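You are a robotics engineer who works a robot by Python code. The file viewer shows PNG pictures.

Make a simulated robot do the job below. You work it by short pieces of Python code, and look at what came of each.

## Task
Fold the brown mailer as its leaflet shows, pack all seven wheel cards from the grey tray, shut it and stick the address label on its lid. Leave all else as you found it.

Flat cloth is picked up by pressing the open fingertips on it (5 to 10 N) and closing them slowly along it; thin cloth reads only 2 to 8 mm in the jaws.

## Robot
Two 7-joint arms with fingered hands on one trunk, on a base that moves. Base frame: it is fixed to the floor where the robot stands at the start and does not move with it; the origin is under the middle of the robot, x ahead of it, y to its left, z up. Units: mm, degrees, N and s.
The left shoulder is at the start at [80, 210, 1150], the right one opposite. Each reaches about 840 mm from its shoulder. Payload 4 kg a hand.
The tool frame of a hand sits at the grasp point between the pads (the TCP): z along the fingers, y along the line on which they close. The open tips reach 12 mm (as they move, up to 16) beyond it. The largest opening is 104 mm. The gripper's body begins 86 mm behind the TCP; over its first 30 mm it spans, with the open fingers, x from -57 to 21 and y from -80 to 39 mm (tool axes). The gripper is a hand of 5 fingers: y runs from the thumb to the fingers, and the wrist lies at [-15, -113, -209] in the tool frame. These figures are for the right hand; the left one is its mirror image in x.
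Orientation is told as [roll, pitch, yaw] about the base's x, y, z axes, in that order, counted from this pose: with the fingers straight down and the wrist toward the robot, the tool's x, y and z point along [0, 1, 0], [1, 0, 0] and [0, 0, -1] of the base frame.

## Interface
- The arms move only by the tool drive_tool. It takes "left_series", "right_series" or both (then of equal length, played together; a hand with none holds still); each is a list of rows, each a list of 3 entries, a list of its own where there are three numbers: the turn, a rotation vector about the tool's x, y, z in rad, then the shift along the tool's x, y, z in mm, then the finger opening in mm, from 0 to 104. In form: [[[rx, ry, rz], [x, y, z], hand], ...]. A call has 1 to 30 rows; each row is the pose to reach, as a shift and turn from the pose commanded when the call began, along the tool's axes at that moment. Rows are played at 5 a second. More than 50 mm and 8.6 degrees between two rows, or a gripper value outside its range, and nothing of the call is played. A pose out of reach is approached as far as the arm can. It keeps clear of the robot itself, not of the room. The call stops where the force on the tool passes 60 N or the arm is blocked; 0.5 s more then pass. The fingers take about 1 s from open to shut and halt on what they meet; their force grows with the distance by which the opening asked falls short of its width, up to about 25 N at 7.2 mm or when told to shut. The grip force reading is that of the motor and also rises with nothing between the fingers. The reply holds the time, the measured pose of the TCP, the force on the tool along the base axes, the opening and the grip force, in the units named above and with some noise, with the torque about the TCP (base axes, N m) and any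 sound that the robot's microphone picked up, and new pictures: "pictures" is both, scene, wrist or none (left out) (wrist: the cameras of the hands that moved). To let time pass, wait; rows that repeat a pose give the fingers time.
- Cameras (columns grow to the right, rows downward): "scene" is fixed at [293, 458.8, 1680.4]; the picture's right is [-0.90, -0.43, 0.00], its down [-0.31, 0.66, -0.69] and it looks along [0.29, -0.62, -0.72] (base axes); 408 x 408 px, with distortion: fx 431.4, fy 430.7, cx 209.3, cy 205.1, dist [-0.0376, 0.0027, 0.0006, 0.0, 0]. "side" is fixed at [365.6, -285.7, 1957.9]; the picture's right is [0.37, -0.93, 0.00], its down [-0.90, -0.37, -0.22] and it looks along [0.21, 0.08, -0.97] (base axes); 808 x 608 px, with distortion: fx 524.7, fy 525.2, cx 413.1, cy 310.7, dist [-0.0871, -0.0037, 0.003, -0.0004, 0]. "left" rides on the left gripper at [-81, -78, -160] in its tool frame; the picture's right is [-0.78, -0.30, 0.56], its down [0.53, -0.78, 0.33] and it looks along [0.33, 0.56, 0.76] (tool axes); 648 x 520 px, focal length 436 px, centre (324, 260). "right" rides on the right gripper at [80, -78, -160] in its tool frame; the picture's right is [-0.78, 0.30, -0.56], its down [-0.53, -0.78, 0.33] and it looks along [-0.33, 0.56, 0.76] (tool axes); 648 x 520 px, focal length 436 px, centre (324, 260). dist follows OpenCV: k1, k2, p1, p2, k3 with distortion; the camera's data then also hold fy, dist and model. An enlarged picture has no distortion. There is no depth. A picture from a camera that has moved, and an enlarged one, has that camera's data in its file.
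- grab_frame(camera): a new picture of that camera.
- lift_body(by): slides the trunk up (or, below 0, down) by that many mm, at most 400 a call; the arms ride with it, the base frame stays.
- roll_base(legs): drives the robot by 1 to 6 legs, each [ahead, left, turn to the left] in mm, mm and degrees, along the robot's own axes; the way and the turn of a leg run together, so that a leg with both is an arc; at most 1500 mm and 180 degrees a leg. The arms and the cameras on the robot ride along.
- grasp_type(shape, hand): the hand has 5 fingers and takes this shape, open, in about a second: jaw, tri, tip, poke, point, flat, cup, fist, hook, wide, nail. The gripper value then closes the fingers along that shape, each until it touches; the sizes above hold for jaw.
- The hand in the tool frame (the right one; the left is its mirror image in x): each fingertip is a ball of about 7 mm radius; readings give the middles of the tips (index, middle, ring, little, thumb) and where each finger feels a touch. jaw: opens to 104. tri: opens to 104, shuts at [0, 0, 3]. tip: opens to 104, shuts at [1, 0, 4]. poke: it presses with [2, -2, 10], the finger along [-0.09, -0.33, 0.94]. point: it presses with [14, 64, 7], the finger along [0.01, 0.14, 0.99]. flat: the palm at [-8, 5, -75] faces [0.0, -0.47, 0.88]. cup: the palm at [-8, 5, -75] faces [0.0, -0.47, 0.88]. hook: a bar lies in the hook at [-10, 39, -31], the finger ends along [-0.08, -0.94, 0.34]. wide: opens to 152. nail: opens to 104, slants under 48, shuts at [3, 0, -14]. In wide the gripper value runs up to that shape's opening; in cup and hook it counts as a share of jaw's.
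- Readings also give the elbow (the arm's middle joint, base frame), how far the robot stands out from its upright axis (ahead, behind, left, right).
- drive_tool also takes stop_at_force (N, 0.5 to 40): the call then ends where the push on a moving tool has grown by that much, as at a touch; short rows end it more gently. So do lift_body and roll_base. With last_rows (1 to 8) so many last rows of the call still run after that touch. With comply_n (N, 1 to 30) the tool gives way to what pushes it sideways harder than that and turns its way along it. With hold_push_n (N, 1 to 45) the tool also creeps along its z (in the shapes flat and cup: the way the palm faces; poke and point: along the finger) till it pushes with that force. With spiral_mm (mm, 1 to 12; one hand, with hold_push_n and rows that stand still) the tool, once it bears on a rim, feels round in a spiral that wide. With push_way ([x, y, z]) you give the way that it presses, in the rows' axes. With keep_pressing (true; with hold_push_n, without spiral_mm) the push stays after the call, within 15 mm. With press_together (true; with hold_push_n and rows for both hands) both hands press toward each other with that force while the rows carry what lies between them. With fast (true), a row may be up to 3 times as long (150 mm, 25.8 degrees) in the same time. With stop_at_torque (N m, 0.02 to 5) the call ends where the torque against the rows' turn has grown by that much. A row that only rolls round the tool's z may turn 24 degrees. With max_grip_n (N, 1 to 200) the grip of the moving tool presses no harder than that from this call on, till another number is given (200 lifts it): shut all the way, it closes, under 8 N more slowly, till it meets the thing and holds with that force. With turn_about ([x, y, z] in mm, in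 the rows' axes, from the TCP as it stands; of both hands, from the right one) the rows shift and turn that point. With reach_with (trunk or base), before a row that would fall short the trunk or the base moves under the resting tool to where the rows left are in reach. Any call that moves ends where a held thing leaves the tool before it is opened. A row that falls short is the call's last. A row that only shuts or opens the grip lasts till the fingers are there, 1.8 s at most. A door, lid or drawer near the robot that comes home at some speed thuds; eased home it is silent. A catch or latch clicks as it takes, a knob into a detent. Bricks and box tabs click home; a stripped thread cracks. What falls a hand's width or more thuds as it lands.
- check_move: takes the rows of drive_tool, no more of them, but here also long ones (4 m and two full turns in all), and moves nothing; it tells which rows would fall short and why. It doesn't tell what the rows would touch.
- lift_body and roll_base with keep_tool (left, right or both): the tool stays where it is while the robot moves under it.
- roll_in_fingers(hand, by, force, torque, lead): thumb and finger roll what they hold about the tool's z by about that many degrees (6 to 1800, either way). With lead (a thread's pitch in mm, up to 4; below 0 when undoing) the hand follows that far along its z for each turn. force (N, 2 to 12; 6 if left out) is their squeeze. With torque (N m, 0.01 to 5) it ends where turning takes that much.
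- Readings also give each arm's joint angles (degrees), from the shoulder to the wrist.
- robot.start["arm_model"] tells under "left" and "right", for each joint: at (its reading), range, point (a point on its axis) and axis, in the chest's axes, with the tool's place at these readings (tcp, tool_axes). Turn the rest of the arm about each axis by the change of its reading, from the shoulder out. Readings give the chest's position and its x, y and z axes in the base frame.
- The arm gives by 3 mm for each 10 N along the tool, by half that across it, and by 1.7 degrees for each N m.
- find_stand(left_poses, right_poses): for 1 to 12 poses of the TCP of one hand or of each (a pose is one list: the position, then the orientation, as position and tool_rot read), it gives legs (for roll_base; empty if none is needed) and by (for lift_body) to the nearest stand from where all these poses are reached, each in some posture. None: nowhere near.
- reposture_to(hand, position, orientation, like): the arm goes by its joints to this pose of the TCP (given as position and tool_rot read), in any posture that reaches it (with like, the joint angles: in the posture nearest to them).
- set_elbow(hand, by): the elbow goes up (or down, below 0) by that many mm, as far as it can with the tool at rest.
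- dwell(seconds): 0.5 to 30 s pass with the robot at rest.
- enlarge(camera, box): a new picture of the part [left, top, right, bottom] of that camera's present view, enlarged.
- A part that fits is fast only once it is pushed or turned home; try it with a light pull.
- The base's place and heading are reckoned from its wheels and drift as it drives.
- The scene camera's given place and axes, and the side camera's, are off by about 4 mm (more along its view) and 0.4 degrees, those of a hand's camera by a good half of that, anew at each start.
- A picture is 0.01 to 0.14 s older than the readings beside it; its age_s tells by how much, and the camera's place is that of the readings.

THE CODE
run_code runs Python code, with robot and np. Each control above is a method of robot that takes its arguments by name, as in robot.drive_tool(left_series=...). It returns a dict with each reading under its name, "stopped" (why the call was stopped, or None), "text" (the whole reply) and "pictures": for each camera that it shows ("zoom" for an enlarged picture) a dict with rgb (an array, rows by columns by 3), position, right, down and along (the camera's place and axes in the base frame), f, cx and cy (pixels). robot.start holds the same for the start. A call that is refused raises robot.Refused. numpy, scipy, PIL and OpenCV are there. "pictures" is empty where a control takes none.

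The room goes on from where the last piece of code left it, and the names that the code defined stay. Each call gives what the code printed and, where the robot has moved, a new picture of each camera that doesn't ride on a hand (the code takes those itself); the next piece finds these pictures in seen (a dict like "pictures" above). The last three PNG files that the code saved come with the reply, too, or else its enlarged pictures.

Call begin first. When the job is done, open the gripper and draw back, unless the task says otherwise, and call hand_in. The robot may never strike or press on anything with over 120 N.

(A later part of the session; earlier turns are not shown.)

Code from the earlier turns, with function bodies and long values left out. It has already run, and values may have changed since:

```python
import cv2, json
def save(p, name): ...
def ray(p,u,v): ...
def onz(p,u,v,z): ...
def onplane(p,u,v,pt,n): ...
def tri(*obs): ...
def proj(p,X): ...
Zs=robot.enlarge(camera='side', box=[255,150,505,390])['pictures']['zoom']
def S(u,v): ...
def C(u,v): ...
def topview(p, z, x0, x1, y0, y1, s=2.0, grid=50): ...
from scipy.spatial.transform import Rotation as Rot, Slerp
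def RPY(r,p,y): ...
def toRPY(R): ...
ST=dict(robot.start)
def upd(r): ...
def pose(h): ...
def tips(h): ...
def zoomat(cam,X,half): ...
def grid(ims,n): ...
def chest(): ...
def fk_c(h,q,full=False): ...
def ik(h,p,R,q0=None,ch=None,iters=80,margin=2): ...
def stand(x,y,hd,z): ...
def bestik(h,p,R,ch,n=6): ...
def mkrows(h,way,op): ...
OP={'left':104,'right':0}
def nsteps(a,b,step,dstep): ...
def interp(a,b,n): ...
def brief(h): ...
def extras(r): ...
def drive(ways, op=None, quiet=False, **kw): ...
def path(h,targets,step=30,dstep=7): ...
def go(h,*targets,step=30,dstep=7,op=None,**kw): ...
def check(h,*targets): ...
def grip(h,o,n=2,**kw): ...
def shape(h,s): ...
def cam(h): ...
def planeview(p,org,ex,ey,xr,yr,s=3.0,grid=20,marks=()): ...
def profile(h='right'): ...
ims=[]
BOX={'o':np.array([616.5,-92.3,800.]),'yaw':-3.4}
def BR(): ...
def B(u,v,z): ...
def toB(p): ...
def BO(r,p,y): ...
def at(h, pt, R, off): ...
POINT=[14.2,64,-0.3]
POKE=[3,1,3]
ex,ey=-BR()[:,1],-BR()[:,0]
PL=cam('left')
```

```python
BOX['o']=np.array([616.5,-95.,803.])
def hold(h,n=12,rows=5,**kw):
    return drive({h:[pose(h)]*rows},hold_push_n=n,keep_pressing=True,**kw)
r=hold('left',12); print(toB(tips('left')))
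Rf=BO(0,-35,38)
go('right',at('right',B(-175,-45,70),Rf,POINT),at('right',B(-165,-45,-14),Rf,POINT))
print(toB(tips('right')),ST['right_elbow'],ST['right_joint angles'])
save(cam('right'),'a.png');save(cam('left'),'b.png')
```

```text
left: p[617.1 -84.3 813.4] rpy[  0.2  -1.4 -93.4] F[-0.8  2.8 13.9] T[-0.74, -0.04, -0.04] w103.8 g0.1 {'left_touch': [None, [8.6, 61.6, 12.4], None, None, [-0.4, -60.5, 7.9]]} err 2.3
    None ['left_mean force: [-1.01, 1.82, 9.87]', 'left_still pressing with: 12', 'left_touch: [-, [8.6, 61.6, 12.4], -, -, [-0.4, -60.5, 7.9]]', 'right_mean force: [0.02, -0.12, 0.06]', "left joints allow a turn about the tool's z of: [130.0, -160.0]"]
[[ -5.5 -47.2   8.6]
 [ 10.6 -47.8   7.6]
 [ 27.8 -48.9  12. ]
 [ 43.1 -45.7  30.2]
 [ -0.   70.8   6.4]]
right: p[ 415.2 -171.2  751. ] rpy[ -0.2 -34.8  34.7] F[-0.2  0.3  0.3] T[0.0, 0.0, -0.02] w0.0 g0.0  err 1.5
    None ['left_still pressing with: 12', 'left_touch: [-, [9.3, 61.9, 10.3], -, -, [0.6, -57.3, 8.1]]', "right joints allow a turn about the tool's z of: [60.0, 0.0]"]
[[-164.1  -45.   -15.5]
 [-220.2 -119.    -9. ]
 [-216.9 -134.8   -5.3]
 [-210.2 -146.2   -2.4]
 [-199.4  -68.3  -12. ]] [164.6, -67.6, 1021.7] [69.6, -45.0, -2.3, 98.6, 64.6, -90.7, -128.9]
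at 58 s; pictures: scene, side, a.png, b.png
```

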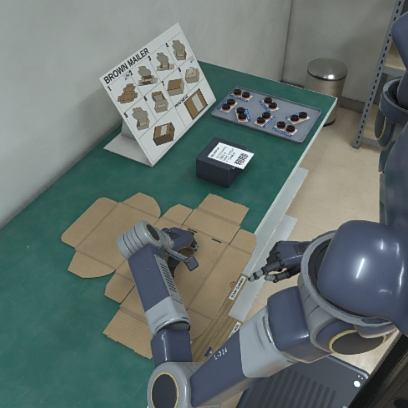

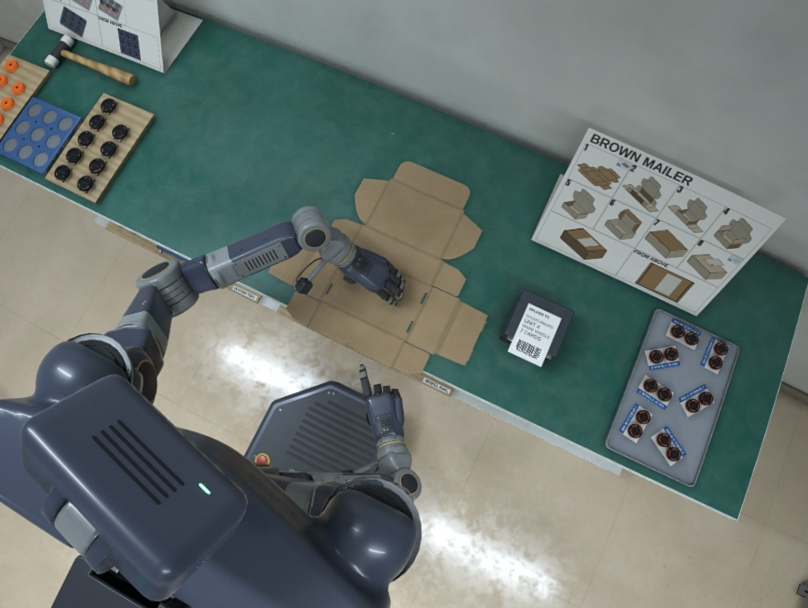

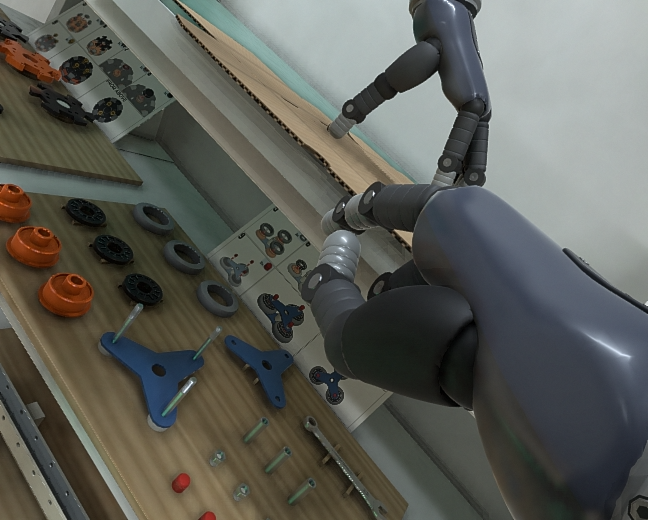

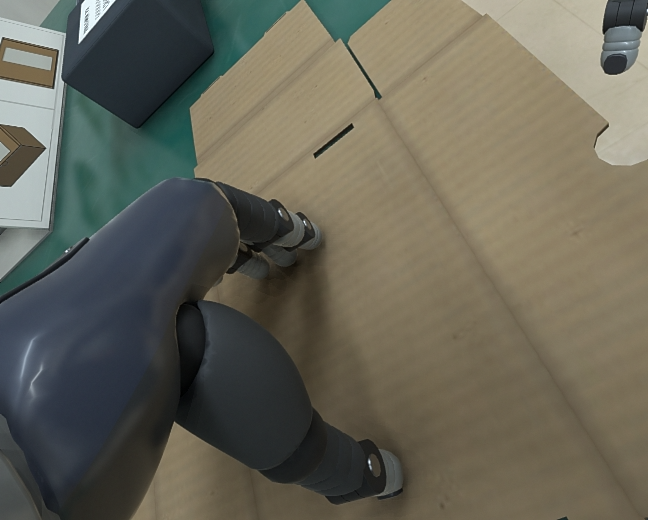

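```python
def F(h): return np.array(ST[h+'_contact_force'])@BR()
def tipB(h,i=0): return toB(tips(h))[i]
def log(h,tag=''):
    o='left' if h=='right' else 'right'
    print(tag,'tip',tipB(h),'F',F(h),'other F',F(o),'touch',[i for i,t in enumerate(ST.get(h+'_touch') or []) if t is not None])
def arcF(r,a,v=-45): return B(-69-r*np.cos(np.radians(a)),v,-1+r*np.sin(np.radians(a)))
go('right',at('right',B(-150,-45,-33),Rf,POINT),at('right',B(-127,-45,-33),Rf,POINT),step=8,quiet=True);log('right')
for r_,a in [(62,-20),(59,-10),(57,0),(56,10),(55,20),(55,32),(55,45)]:
    r=go('right',at('right',arcF(r_,a),Rf,POINT),step=4,quiet=True);log('right',a)
    if r['stopped'] or np.linalg.norm(F('right'))>12: break
save(cam('right'),'a.png');save(cam('left'),'b.png')
```

```text
tip [-126.8  -47.1  -32.3] F [ 0.1 -0.1  0.3] other F [-1.1  0.5 12. ] touch []
-20 tip [-130.1  -44.9  -23.5] F [-0.5 -0.8 -1. ] other F [-0.8  1.6 11.9] touch [0]
-10 tip [-129.   -43.8  -11.7] F [-2.6 -0.2 -3.5] other F [ 0.3 -0.2 11.4] touch [0]
0 tip [-124.6  -46.4   -2.6] F [-2.3  0.6 -3.4] other F [ 0.9  0.5 13. ] touch [0]
10 tip [-125.2  -48.5    5.6] F [-2.2 -1.4 -3.8] other F [ 0.5  0.8 12.9] touch [0]
20 tip [-123.9  -46.4   19.2] F [-1.5 -1.2 -2.5] other F [ 0.2 -0.6 13. ] touch [0]
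32 tip [-115.9  -45.    27.5] F [-2.5 -0.8 -3.4] other F [ 0.2 -0.4 12.6] touch [0]
45 tip [-109.4  -45.5   35.3] F [-2.6  0.4 -2.6] other F [ 1.1 -1.2 12.3] touch [0]
at 71 s; pictures: scene, side, a.png, b.png
```

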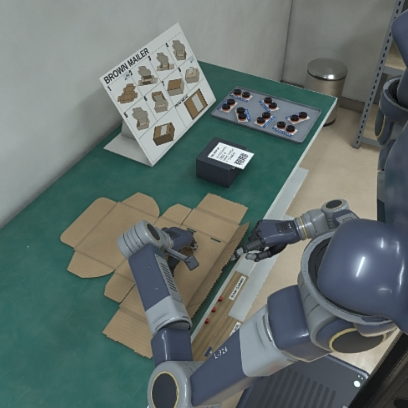

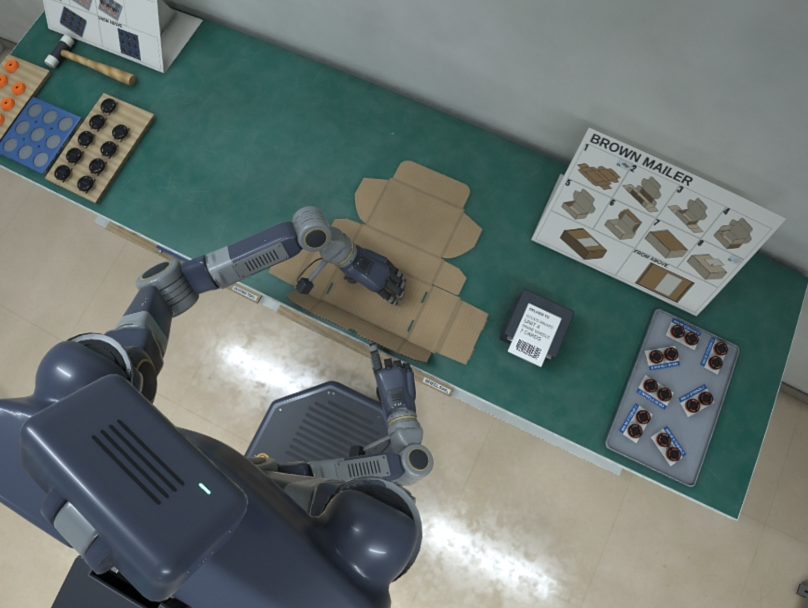

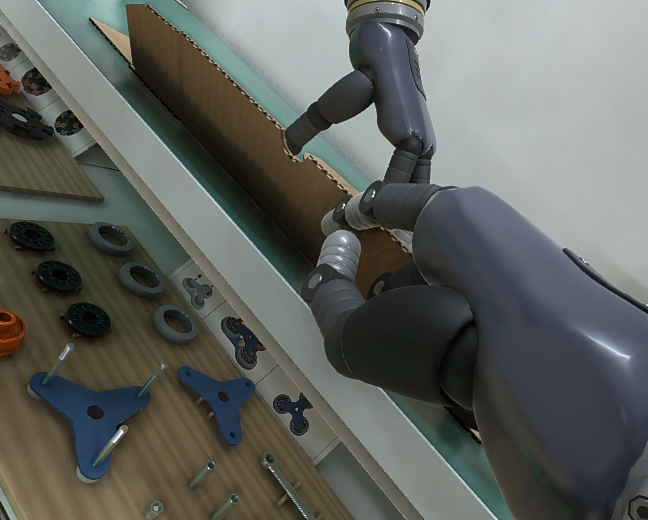

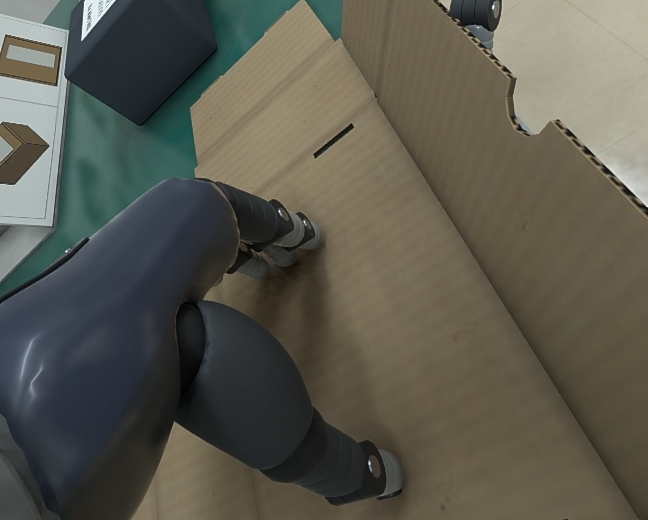

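```python
PAN={}
def addp(n,par,hp,out,poly): PAN[n]=(par,np.array(list(hp)+[-1.]),np.array(list(out)+[0.]),np.array([[a,b,0.] for a,b in poly]))
addp('base',None,(0,0),(1,0),[(-69,-108),(-69,108),(69.5,108),(69.5,-108)])
addp('F','base',(-69,0),(-1,0),[(-69,-106),(-69,106),(-136.5,106),(-136.5,-106)])
addp('K','base',(69.5,0),(1,0),[(69.5,-106),(69.5,106),(138,106),(138,-106)])
addp('lid','K',(138,0),(1,0),[(138,-98),(138,98),(273,98),(273,-98)])
addp('tuck','lid',(273,0),(1,0),[(273,-93),(273,93),(315,93),(329,87),(335,73),(335,-73),(329,-87),(315,-93)])
for s,n in((1,'L'),(-1,'R')):
    e=[(72,106),(72,166),(76,170),(119,170),(132,145),(135,106)]
    addp('eF'+n,'F',(0,s*106),(0,s),[(-a,s*b) for a,b in e])
    addp('eK'+n,'K',(0,s*106),(0,s),[(a+.5,s*b) for a,b in e])
    addp('w'+n,'lid',(0,s*98),(0,s),[(a,s*b) for a,b in[(141,98),(143,110),(150,121),(165,135),(180,146),(198,157),(245,157),(266,98)]])
    addp('o'+n,'base',(0,s*108),(0,s),[(-70.5,s*108),(70.5,s*108),(70.5,s*177.5),(-70.5,s*177.5)])
    addp('s'+n,'o'+n,(0,s*177.5),(0,s),[(-66,s*177.5),(66,s*177.5),(66,s*183.5),(-66,s*183.5)])
    addp('i'+n,'s'+n,(0,s*183.5),(0,s),[(-66,s*183.5),(66,s*183.5),(63,s*250),(-63,s*250)])
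ANG={k:0. for k in PAN}
def ptf(n,A):
    par,hp,out,poly=PAN[n]
    if par is None: return np.eye(3),np.zeros(3)
    Rp,tp=ptf(par,A);R=Rot.from_rotvec(np.cross(out,[0,0,1])*np.radians(A[n])).as_matrix()
    return Rp@R,Rp@(hp-R@hp)+tp
def PB(n,pt,**a):  # flat coords on a panel -> box frame
    R,t=ptf(n,{**ANG,**a});return np.array(pt,float)@R.T+t
def PW(n,pt,**a): return BOX['o']+PB(n,pt,**a)@BR().T
def wire(p,scale=1.5,names=None,**a):
    im=cv2.resize(np.ascontiguousarray(p['rgb']),None,fx=scale,fy=scale,interpolation=cv2.INTER_CUBIC)
    for n in names or PAN:
        W=PW(n,PAN[n][3],**a)
        for i in range(len(W)):
            seg=np.linspace(W[i],W[(i+1)%len(W)],12);seg=seg[(seg-p['position'])@p['along']>30]
            if len(seg)<2: continue
            uv=(proj(p,seg)+.5)*scale-.5
            cv2.polylines(im,[np.round(uv*8).astype(np.int32)],False,(0,255,255),1,cv2.LINE_AA,3)
    return im
def fitang(p,n,pt,uv,key=None,rng=(-20,200),scale=1):
    key=key or n;uv=(np.array(uv)+.5)/scale-.5
    As=np.arange(*rng,.5);e=[np.linalg.norm(proj(p,PW(n,pt,**{key:a}))[0]-uv) for a in As]
    i=int(np.argmin(e));return As[i],round(e[i],1)
def zs(half=110,c=(20,0,40)): return zoomat('side',B(*c),half)
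def zc(half=80,c=(20,0,40)): return zoomat('scene',B(*c),half)
for r_,a in [(55,60),(55,72),(55,82)]:
    r=go('right',at('right',arcF(r_,a),Rf,POINT),step=4,quiet=True);log('right',a)
P1=cam('left');Z1=zs()
go('right',at('right',arcF(62,65),Rf,POINT),at('right',arcF(85,40),Rf,POINT),step=6,quiet=True);log('right')
upd(robot.dwell(seconds=2))
P2=cam('left');Z2=zs()
save(np.hstack([wire(P1,1,F=90),wire(P2,1,F=65)]),'a.png');save(wire(Z2,F=65),'b.png')
```

```text
60 tip [-96.6 -46.6  42.6] F [-3.3  0.4 -3.5] other F [ 0.2 -1.5 10.8] touch [0]
72 tip [-86.8 -45.9  51.9] F [-3.6 -0.7 -2.7] other F [ 2.1 -0.4 12.5] touch [0]
82 tip [-76.6 -46.7  54.8] F [-3.3 -0.5 -0.3] other F [ 2.2 -1.  11.9] touch [0]
 tip [-132.1  -44.1   52.1] F [-1.4  0.4  0.6] other F [ 1.8 -1.3 12.3] touch []
at 81 s; pictures: scene, side, a.png, b.png
```

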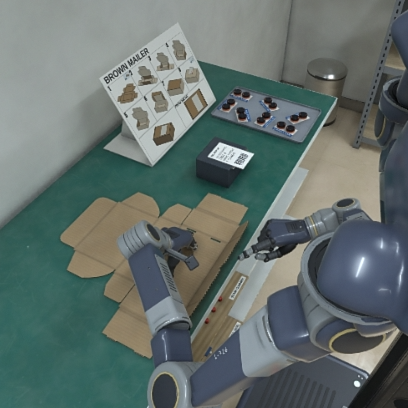

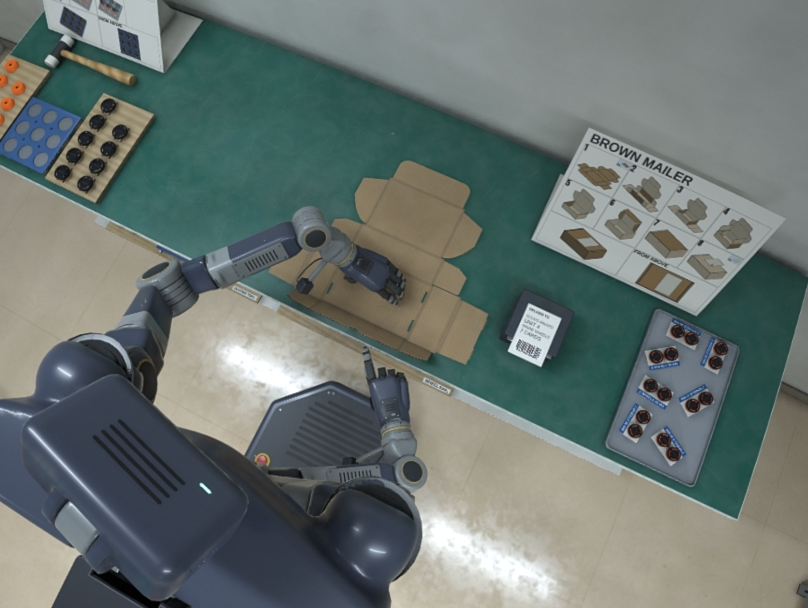

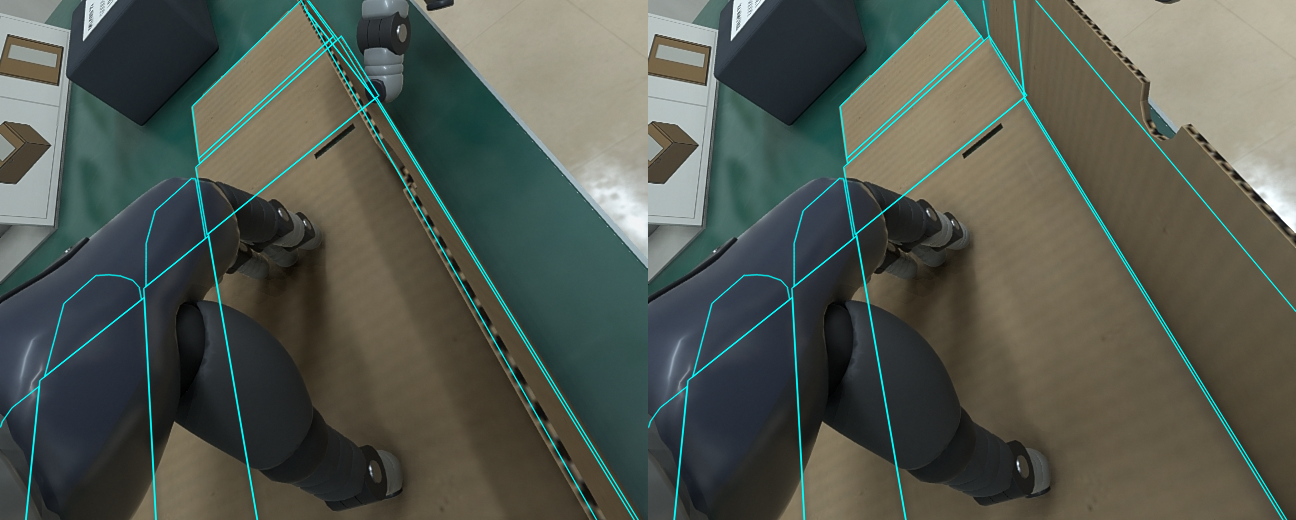

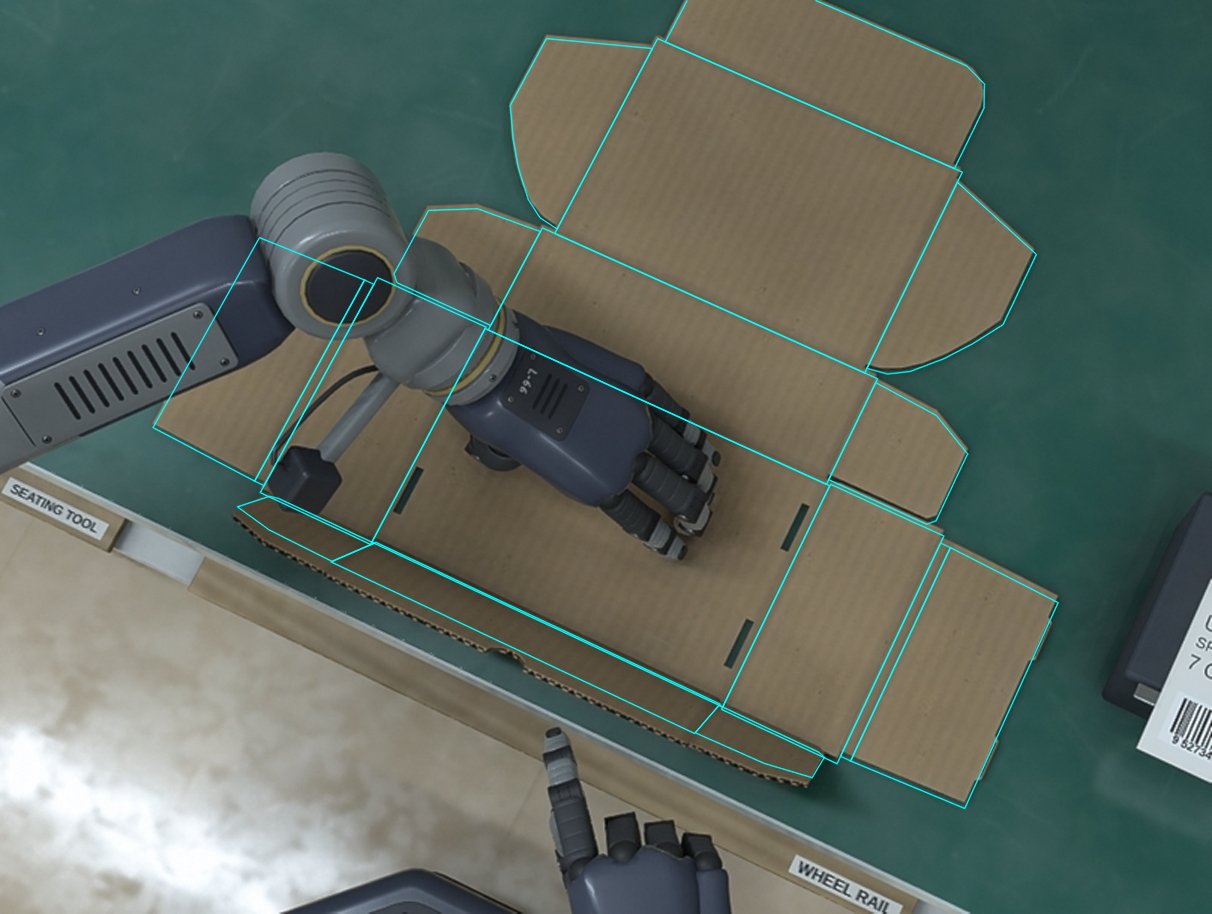

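```python
print(fitang(P2,'F',(-136.5,-10,0),(1143-648,82)))
go('right',at('right',arcF(57,52),Rf,POINT),step=10,quiet=True)
for r_,a in [(55,70),(55,85),(55,100),(55,108),(55,116)]:
    r=go('right',at('right',arcF(r_,a),Rf,POINT),step=4,quiet=True);log('right',a)
P1=cam('left')
go('right',at('right',arcF(58,95),Rf,POINT),at('right',arcF(62,70),Rf,POINT),at('right',arcF(85,45),Rf,POINT),step=6,quiet=True);log('right')
upd(robot.dwell(seconds=2))
P2=cam('left');Z2=zs()
save(np.hstack([wire(P1,1,F=125),wire(P2,1,F=90)]),'a.png');save(wire(Z2,F=90),'b.png')
```

```text
(np.float64(56.5), np.float64(1.7))
70 tip [-86.7 -47.1  50.6] F [-3.2  0.6  0. ] other F [ 1.5 -0.4 13.2] touch [0]
85 tip [-75.6 -46.   53.2] F [-3.  -0.3 -2.5] other F [ 2.8 -0.  10.7] touch [0]
100 tip [-58.6 -46.2  52.5] F [-4.3 -0.2 -0.5] other F [ 1.8 -2.3 11.3] touch [0]
108 tip [-52.4 -45.5  51.9] F [-3.8  0.6  0.1] other F [ 1.4 -0.3 11.7] touch [0]
116 tip [-45.4 -45.1  48.5] F [-4.3  1.   1. ] other F [ 1.2 -0.6 11.9] touch [0]
 tip [-125.8  -46.8   59.9] F [ 0.3 -0.1  0. ] other F [ 2.   0.1 10.8] touch []
at 96 s; pictures: scene, side, a.png, b.png
```

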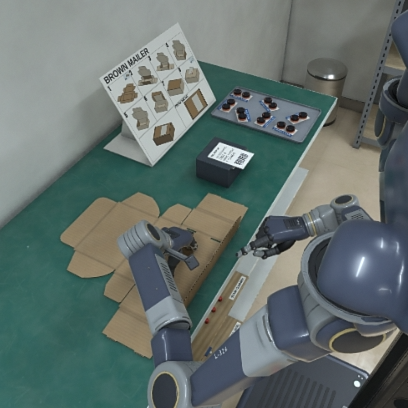

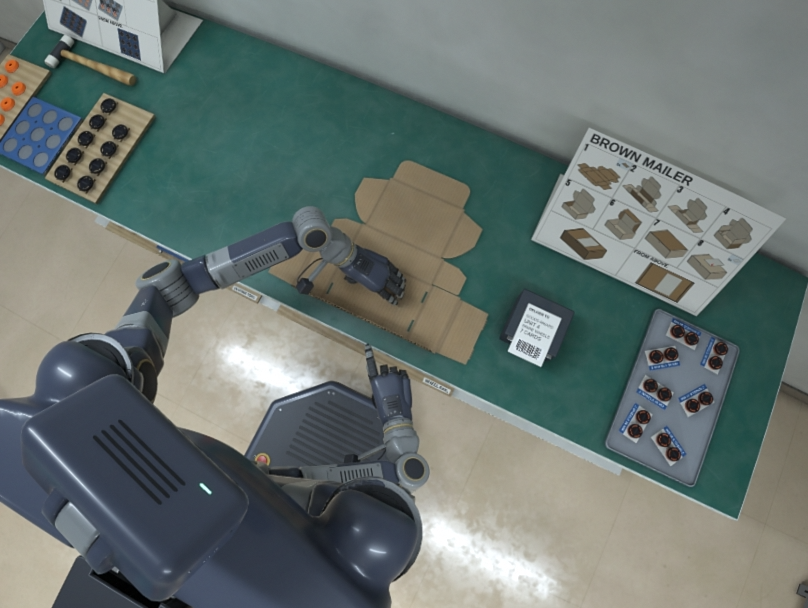

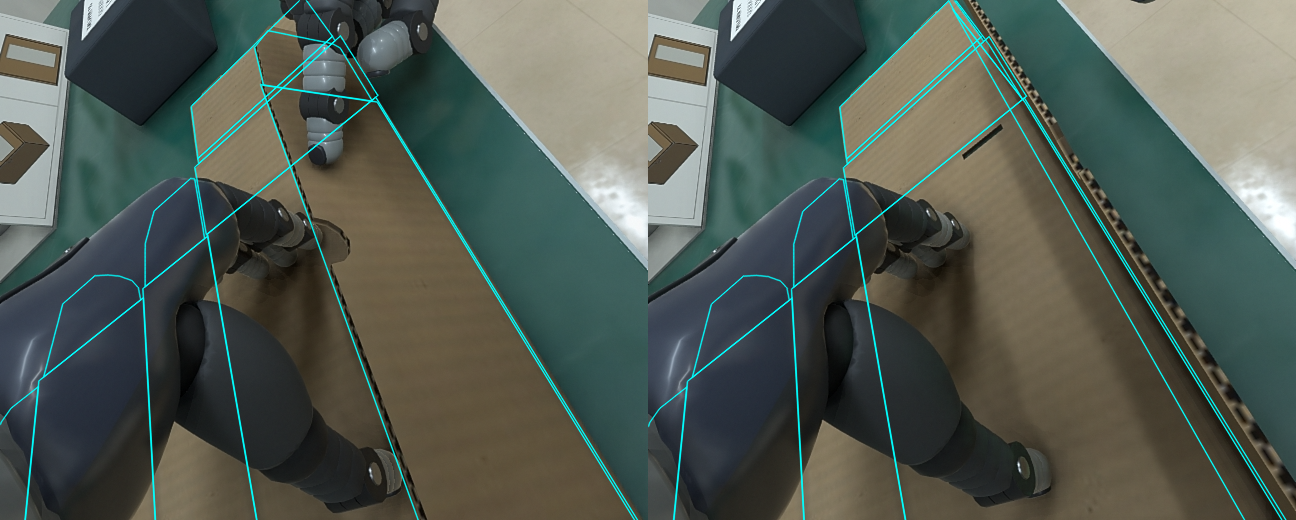

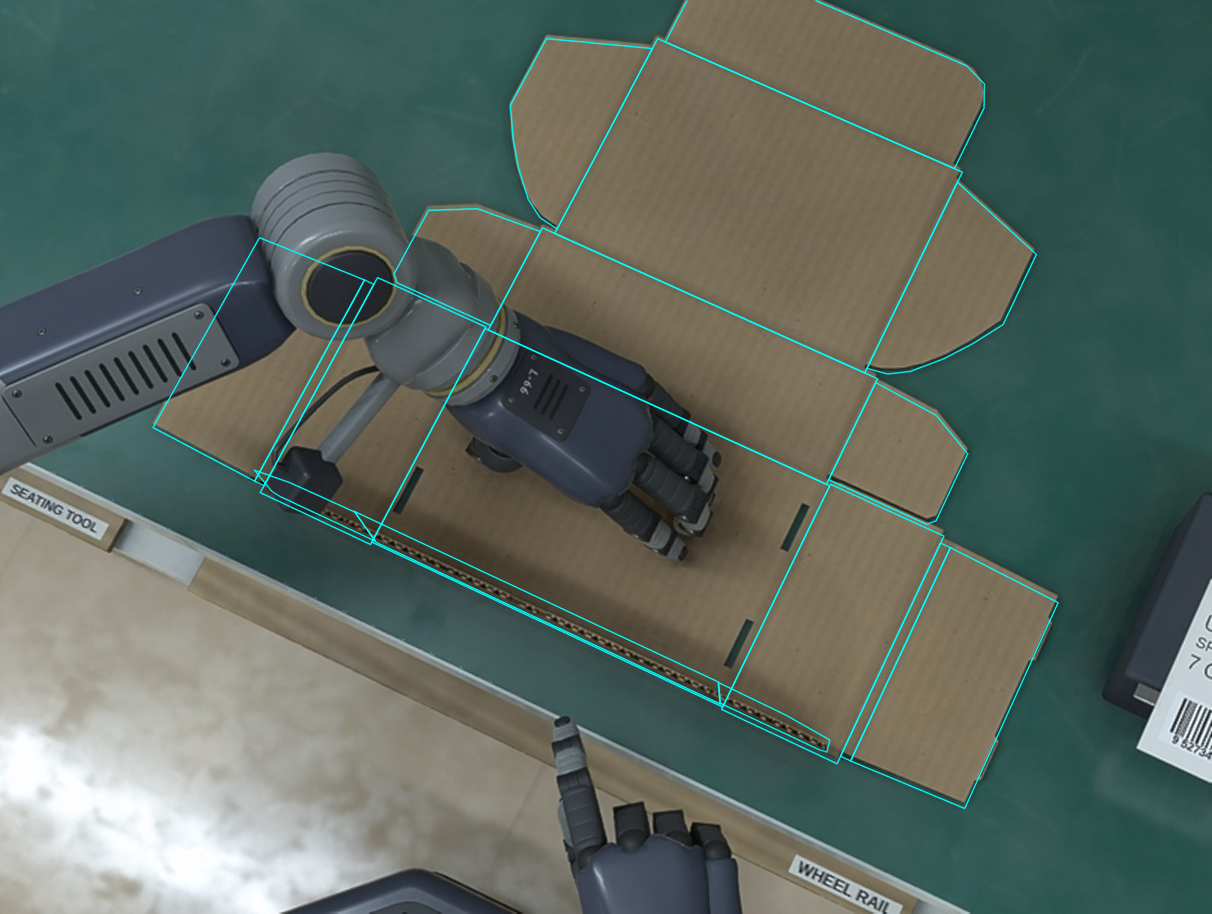

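```python
go('right',at('right',arcF(57,72),Rf,POINT),step=10,quiet=True)
r=go('right',*[at('right',arcF(55,a),Rf,POINT) for a in (85,100,110,118)],step=4,quiet=True);log('right')
r=go('right',at('right',arcF(55,124),Rf,POINT),step=3,quiet=True);log('right')
P1=cam('left')
go('right',at('right',arcF(58,100),Rf,POINT),at('right',arcF(62,75),Rf,POINT),at('right',arcF(90,50),Rf,POINT),step=6,quiet=True);log('right')
upd(robot.dwell(seconds=3))
P2=cam('left')
upd(robot.dwell(seconds=20))
P3=cam('left')
save(grid([wire(P1,1,F=133),wire(P2,1,F=90),wire(P3,1,F=90)],2),'a.png')
print(brief('left'))
```

```text
tip [-44.2 -45.3  51.1] F [-3.5  0.4  1.3] other F [ 1.   0.8 11.7] touch [0]
 tip [-37.  -45.   46.7] F [-1.6  1.1  2.4] other F [ 1.3 -0.8 12.6] touch [0]
 tip [-127.5  -44.4   66.9] F [0.3 0.2 0.5] other F [ 2.1 -0.5 11.7] touch []
left: p[618.5 -83.9 813.5] rpy[  0.4  -1.2 -93.2] F[ 0.7 -0.3 12. ] T[-0.51, -0.06, -0.02] w93.9 g0.1 {'left_touch': [None, [7.3, 62.0, 12.5], None, None, [-3.3, -60.1, 9.4]]}
at 131 s; pictures: scene, side, a.png
```

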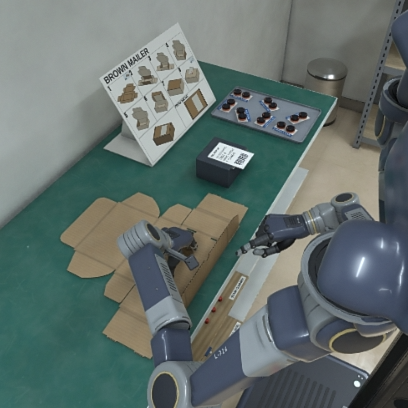

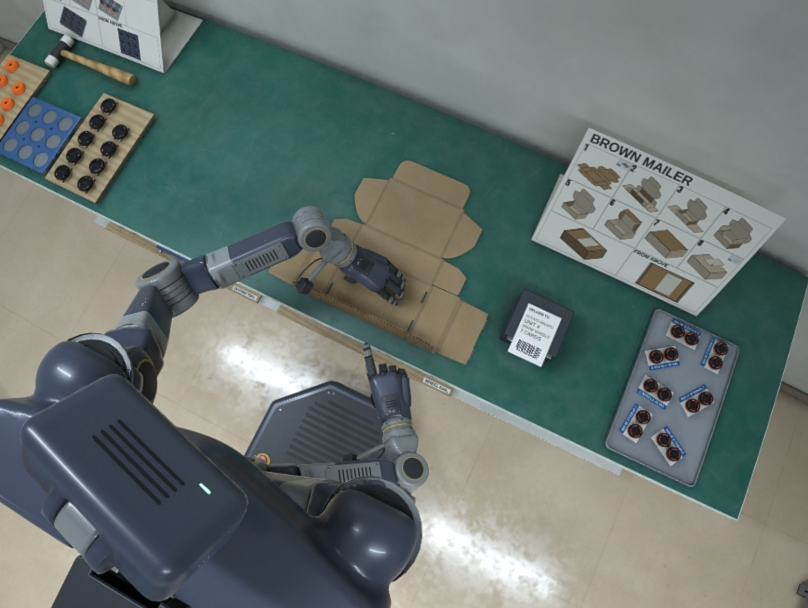

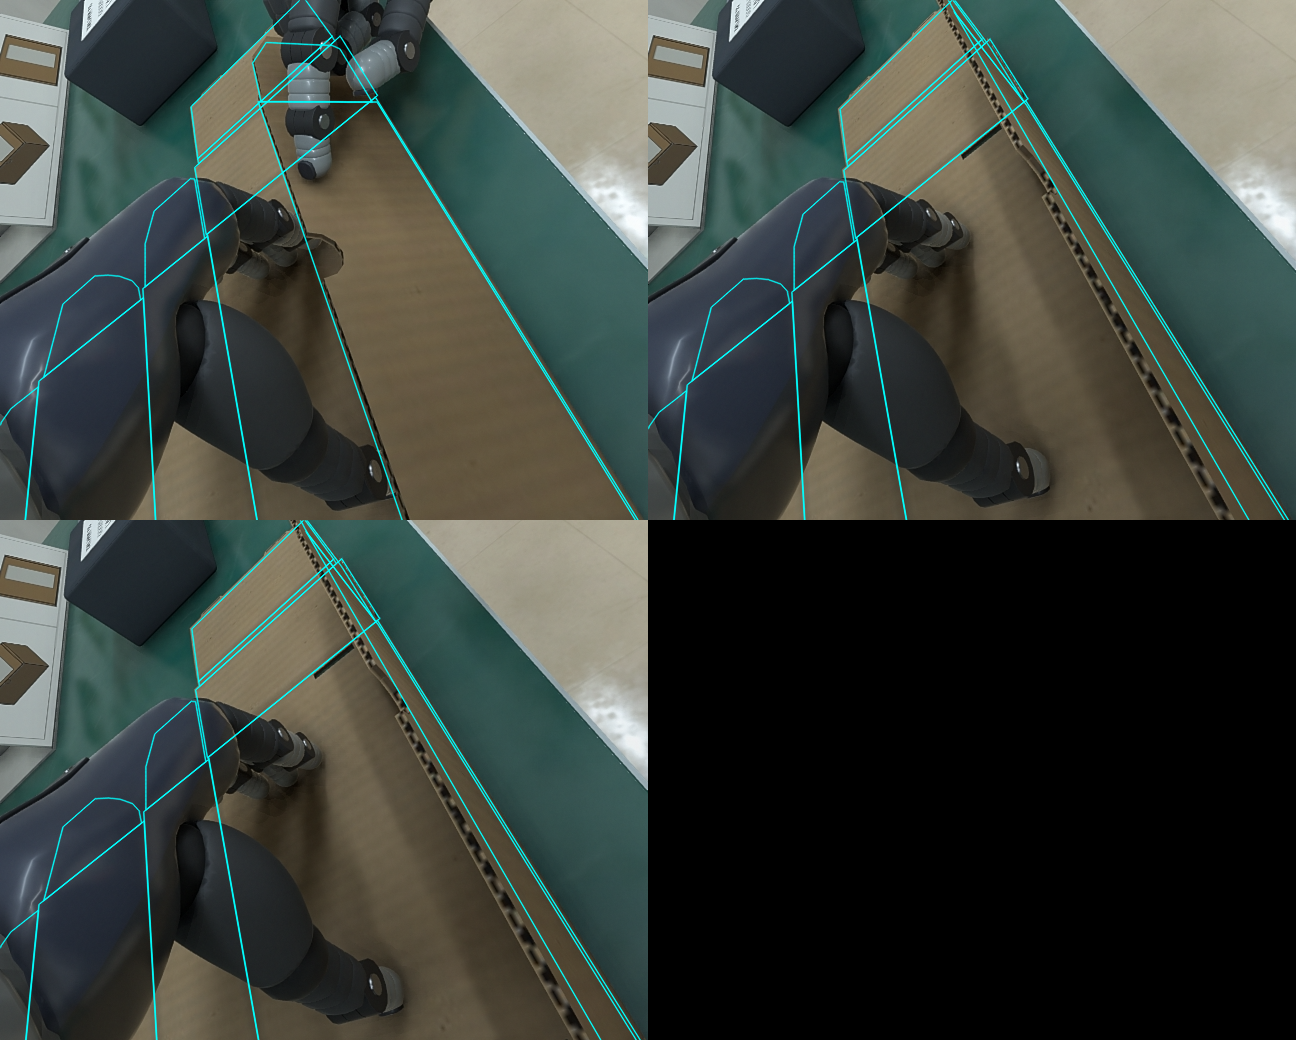

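```python
ANG['F']=92
go('left',(B(0,15,120),BO(0,0,-90)),step=15)
go('left',(B(80,260,150),BO(0,0,-20)))
shape('left','poke')
go('right',at('right',B(-130,-120,140),Rf,POINT),(B(-90,-200,170),BO(0,-5,60)))
print(ST['right_elbow'],ST['right_joint angles'])
shape('right','jaw');OP['right']=104
q=[31.6, 53.7, -70.6, 87.7, 77.7, -77.2, -44.9]
Rt=BO(0,0,90)
r=upd(robot.reposture_to(hand='right',position=B(-5,-30,160).tolist(),orientation=toRPY(Rt).tolist(),like=q))
print(brief('right'),ST['right_elbow'],ST['right_joint angles'],r['stopped'])
save(wire(cam('right')),'a.png');save(wire(cam('left')),'b.png')
```

```text
left: p[616.7 -81.7 914.8] rpy[ -0.2   1.3 -93.3] F[-0.1  0.6 -1. ] T[0.0, 0.02, 0.02] w103.2 g0.1  err 8.4
    None ["left joints allow a turn about the tool's z of: [140.0, -120.0]"]
left: p[712.3 160.3 951.7] rpy[ -0.1   0.  -23.6] F[0.5 0.2 0.1] T[-0.03, -0.01, -0.03] w103.2 g0.0  err 1.5
    None ["left joints allow a turn about the tool's z of: [160.0, -80.0]"]
right: p[ 515.  -289.5  972.2] rpy[ 0.2 -5.  56.3] F[0.  0.1 0.2] T[0.0, 0.01, -0.01] w96.1 g0.0  err 0.8
    None ["right joints allow a turn about the tool's z of: [90.0, -180.0]"]
[269.0, -372.8, 933.0] [56.3, 21.9, -34.9, 121.1, 61.4, -113.1, -43.0]
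right: p[ 610.5 -125.3  962.5] rpy[ 0.   0.  86.6] F[0.1 0.3 0.5] T[0.0, -0.02, -0.01] w97.0 g0.1  [427.9, -444.3, 1060.4] [31.7, 59.5, -67.6, 91.3, 82.1, -81.6, -40.1] None
at 146 s; pictures: scene, side, a.png, b.png
```

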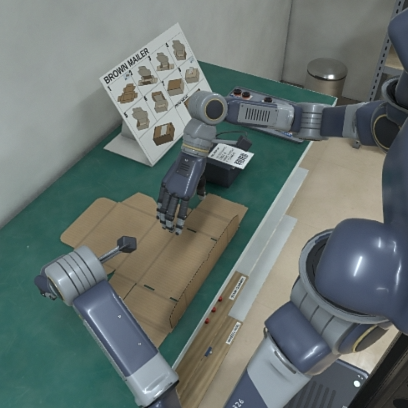

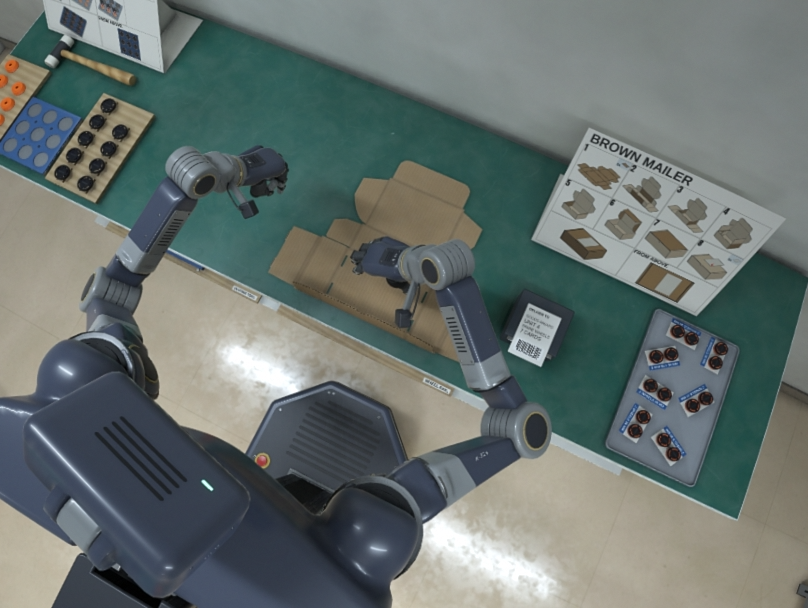

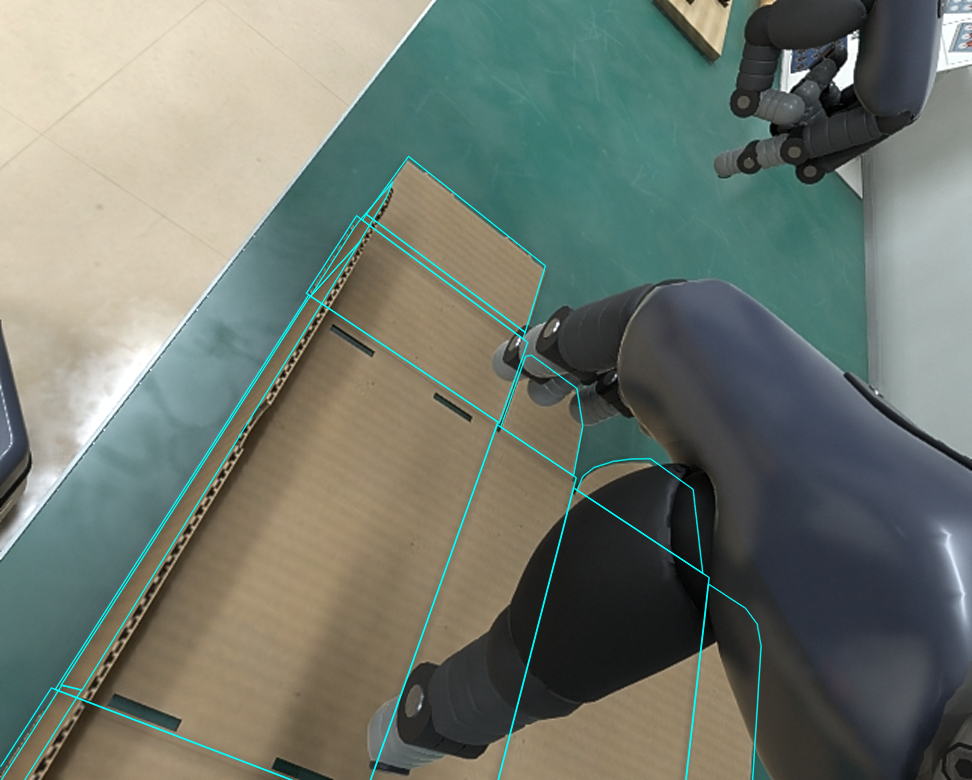

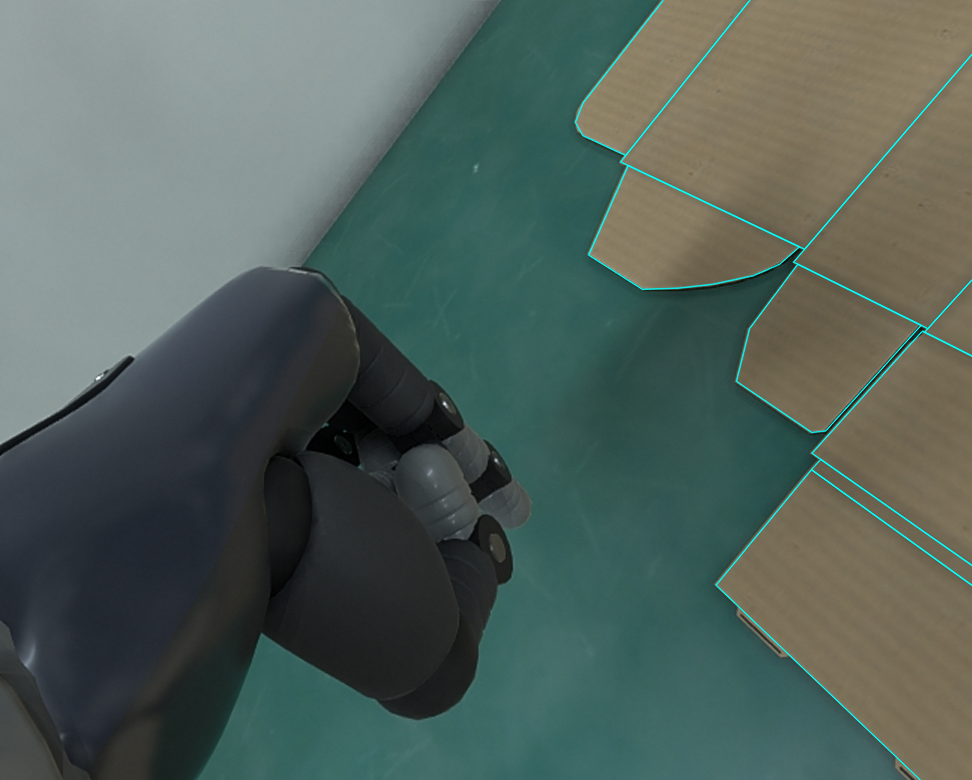

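```python
def STR(): return None
go('right',(B(0,0,22),BO(0,-1,90)),quiet=True)
r=hold('right',18,rows=10);print(toB(tips('right')),ST['right_elbow'])
Rl=BO(-12,-10,-10)
print(check('left',at('left',B(215,178,30),Rl,POKE)))
go('left',at('left',B(215,178,60),Rl,POKE),at('left',B(215,178,15),Rl,POKE))
r=go('left',at('left',B(215,178,-2),Rl,POKE),step=1,stop_at_force=1.5)
print(tipB('left'),ST['left_fingertips'],ST['left_elbow'])
save(wire(cam('left')),'b.png')
```

```text
right: p[615.4 -93.4 813.7] rpy[-0.1 -2.2 86.7] F[-2.8 -4.6 17.3] T[0.29, -0.11, 0.06] w102.2 g0.0 {'right_touch': [None, [-9.3, 62.0, 12.1], None, None, [-0.5, -60.6, 7.2]]} err 11.1
    None ['left_mean force: [0.11, 0.14, 0.1]', 'right_mean force: [-1.28, -1.93, 13.63]', 'right_still pressing with: 18', 'right_touch: [-, [-9.3, 62.0, 12.1], -, -, [-0.5, -60.6, 7.2]]', "right joints allow a turn about the tool's z of: [160.0, -130.0]"]
[[ -8.1  60.2   9.6]
 [  9.2  60.8   8.6]
 [ 25.3  62.   13.4]
 [ 41.8  57.8  32. ]
 [ -1.  -58.6   5.9]] [392.3, -410.3, 1003.6]
every row is in reach
left fingertips at the last pose, as now bent (base frame): [[842.0, 72.0, 832.0], [835.0, 95.0, 877.0], [834.0, 113.0, 882.0], [836.0, 126.0, 884.0], [832.0, 79.0, 874.0]]
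left: p[841.7  73.8 818.6] rpy[-11.8  -9.6 -13.4] F[ 1.   0.  -0.6] T[0.01, 0.02, -0.01] w0.0 g0.1  err 1.6
    None ['right_still pressing with: 18', 'right_touch: [-, [-8.8, 61.8, 11.5], -, -, [-0.2, -58.2, 7.3]]', "left joints allow a turn about the tool's z of: [60.0, -110.0]"]
left: p[842.   73.8 810.1] rpy[-11.8  -9.7 -13.3] F[0.  0.1 0. ] T[0.0, 0.03, 0.0] w0.0 g0.1 {'left_touch': [[3.9, 1.5, 9.7], None, None, None, None]} err 7.0
    stopped in row 12 (left hand): the force on the tool changed by as much as was asked; the commanded pose now lies on the row's line, as far along as the tool got ['left_touch: [[3.9, 1.5, 9.7], -, -, -, -]', 'right_still pressing with: 18', 'right_touch: [-, [-9.1, 63.1, 10.9], -, -, [3.8, -63.1, 6.6]]', "left joints allow a turn about the tool's z of: [50.0, -110.0]", "stopped in row 12 (left hand): the force on the tool changed by as much as was asked; the commanded pose now lies on the row's line, as far along as the tool got"]
[215.2 179.    5.2] [[-2.4, 0.3, 2.5], [8.7, -3.0, -47.2], [24.7, -7.0, -55.1], [36.3, -7.8, -60.8], [-5.9, -3.7, -41.1]] [422.4, 254.6, 998.8]
at 158 s; pictures: scene, side, b.png
```

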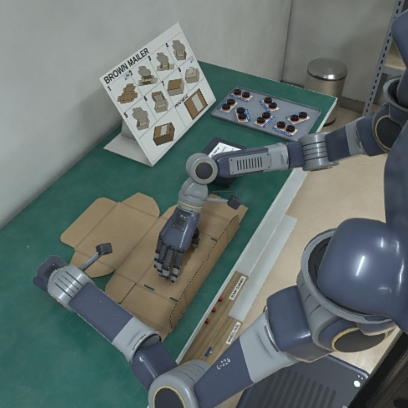

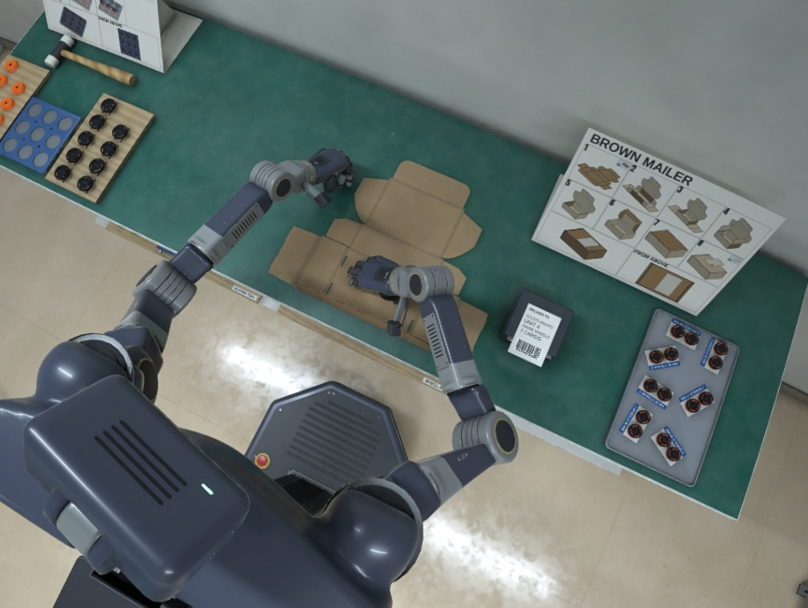

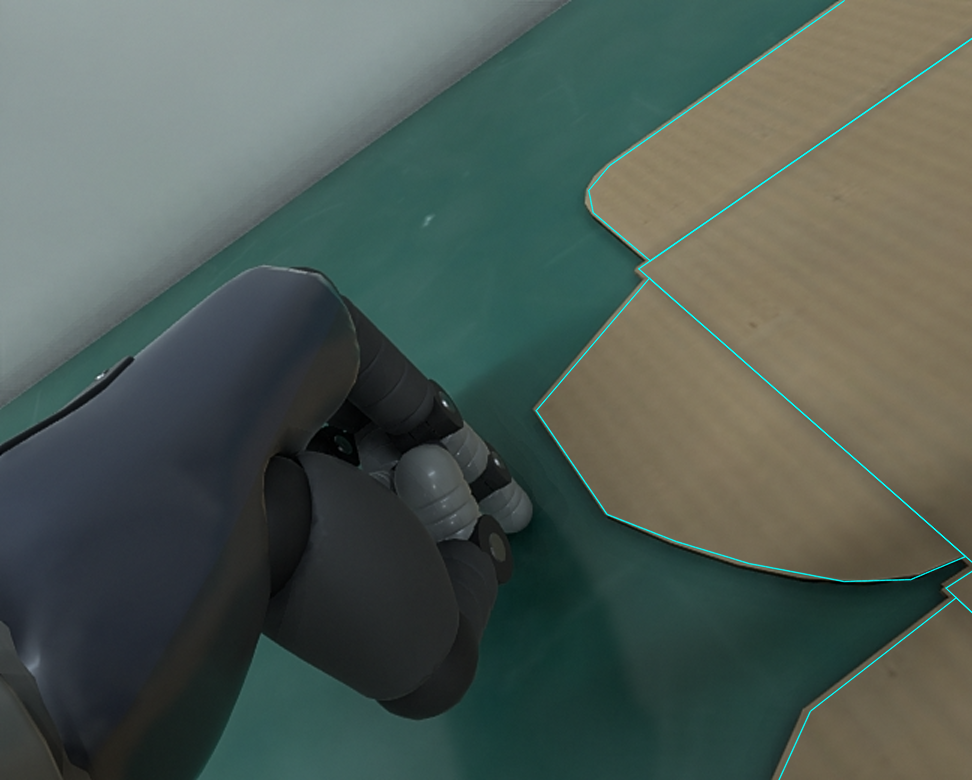

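```python
def rel(h,*ds,step=3,**kw):
    p,R=pose(h);t=[];acc=np.zeros(3)
    for d in ds:
        acc=acc+BR()@np.array(d,float);t.append((p+acc,R))
    return go(h,*t,step=step,**kw)
rel('left',(0,-12,0),step=2,quiet=True);log('left')
for i in range(5):
    rel('left',(0,-1.5,0),step=1,quiet=True);log('left');print(ST.get('left_touch'))
    if F('left')[1]>2.5: break
P1=cam('left')
for i in range(3):
    rel('left',(0,-.5,4),step=1.5,quiet=True);log('left')
P2=cam('left')
save(np.hstack([wire(P1,1.2),wire(P2,1.2)]),'b.png')
```

```text
tip [214.2 168.2   5.5] F [-0.2  0.1  0.1] other F [-1.8 -3.5 18.7] touch []
 tip [213.  166.2   5.2] F [ 0.2 -0.5  0.5] other F [-2.2 -3.4 17.9] touch []
None
 tip [214.5 165.    5. ] F [ 0.1 -0.1  0.4] other F [-2.1 -3.3 18.5] touch []
None
 tip [213.9 162.8   4.4] F [0.1 0.2 1.2] other F [-1.4 -3.2 18.9] touch []
None
 tip [214.6 161.6   4.6] F [ 0.2 -0.7  0.2] other F [-2.7 -4.3 18.6] touch []
None
 tip [215.  162.1   4.2] F [ 0.4  1.8 -0.1] other F [-2.3 -3.5 18.5] touch [0]
[[-5.1, 4.3, 10.8], None, None, None, None]
 tip [214.3 162.2   8.6] F [0.8 2.8 0. ] other F [-1.8 -2.9 18.4] touch [0]
 tip [215.2 160.9  11. ] F [ 0.5  3.4 -0.8] other F [-2.2 -4.1 18.2] touch [0]
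 tip [214.3 160.2  15.7] F [ 0.6  3.3 -0.3] other F [-1.4 -3.5 18.4] touch [0]
at 169 s; pictures: scene, side, b.png
```

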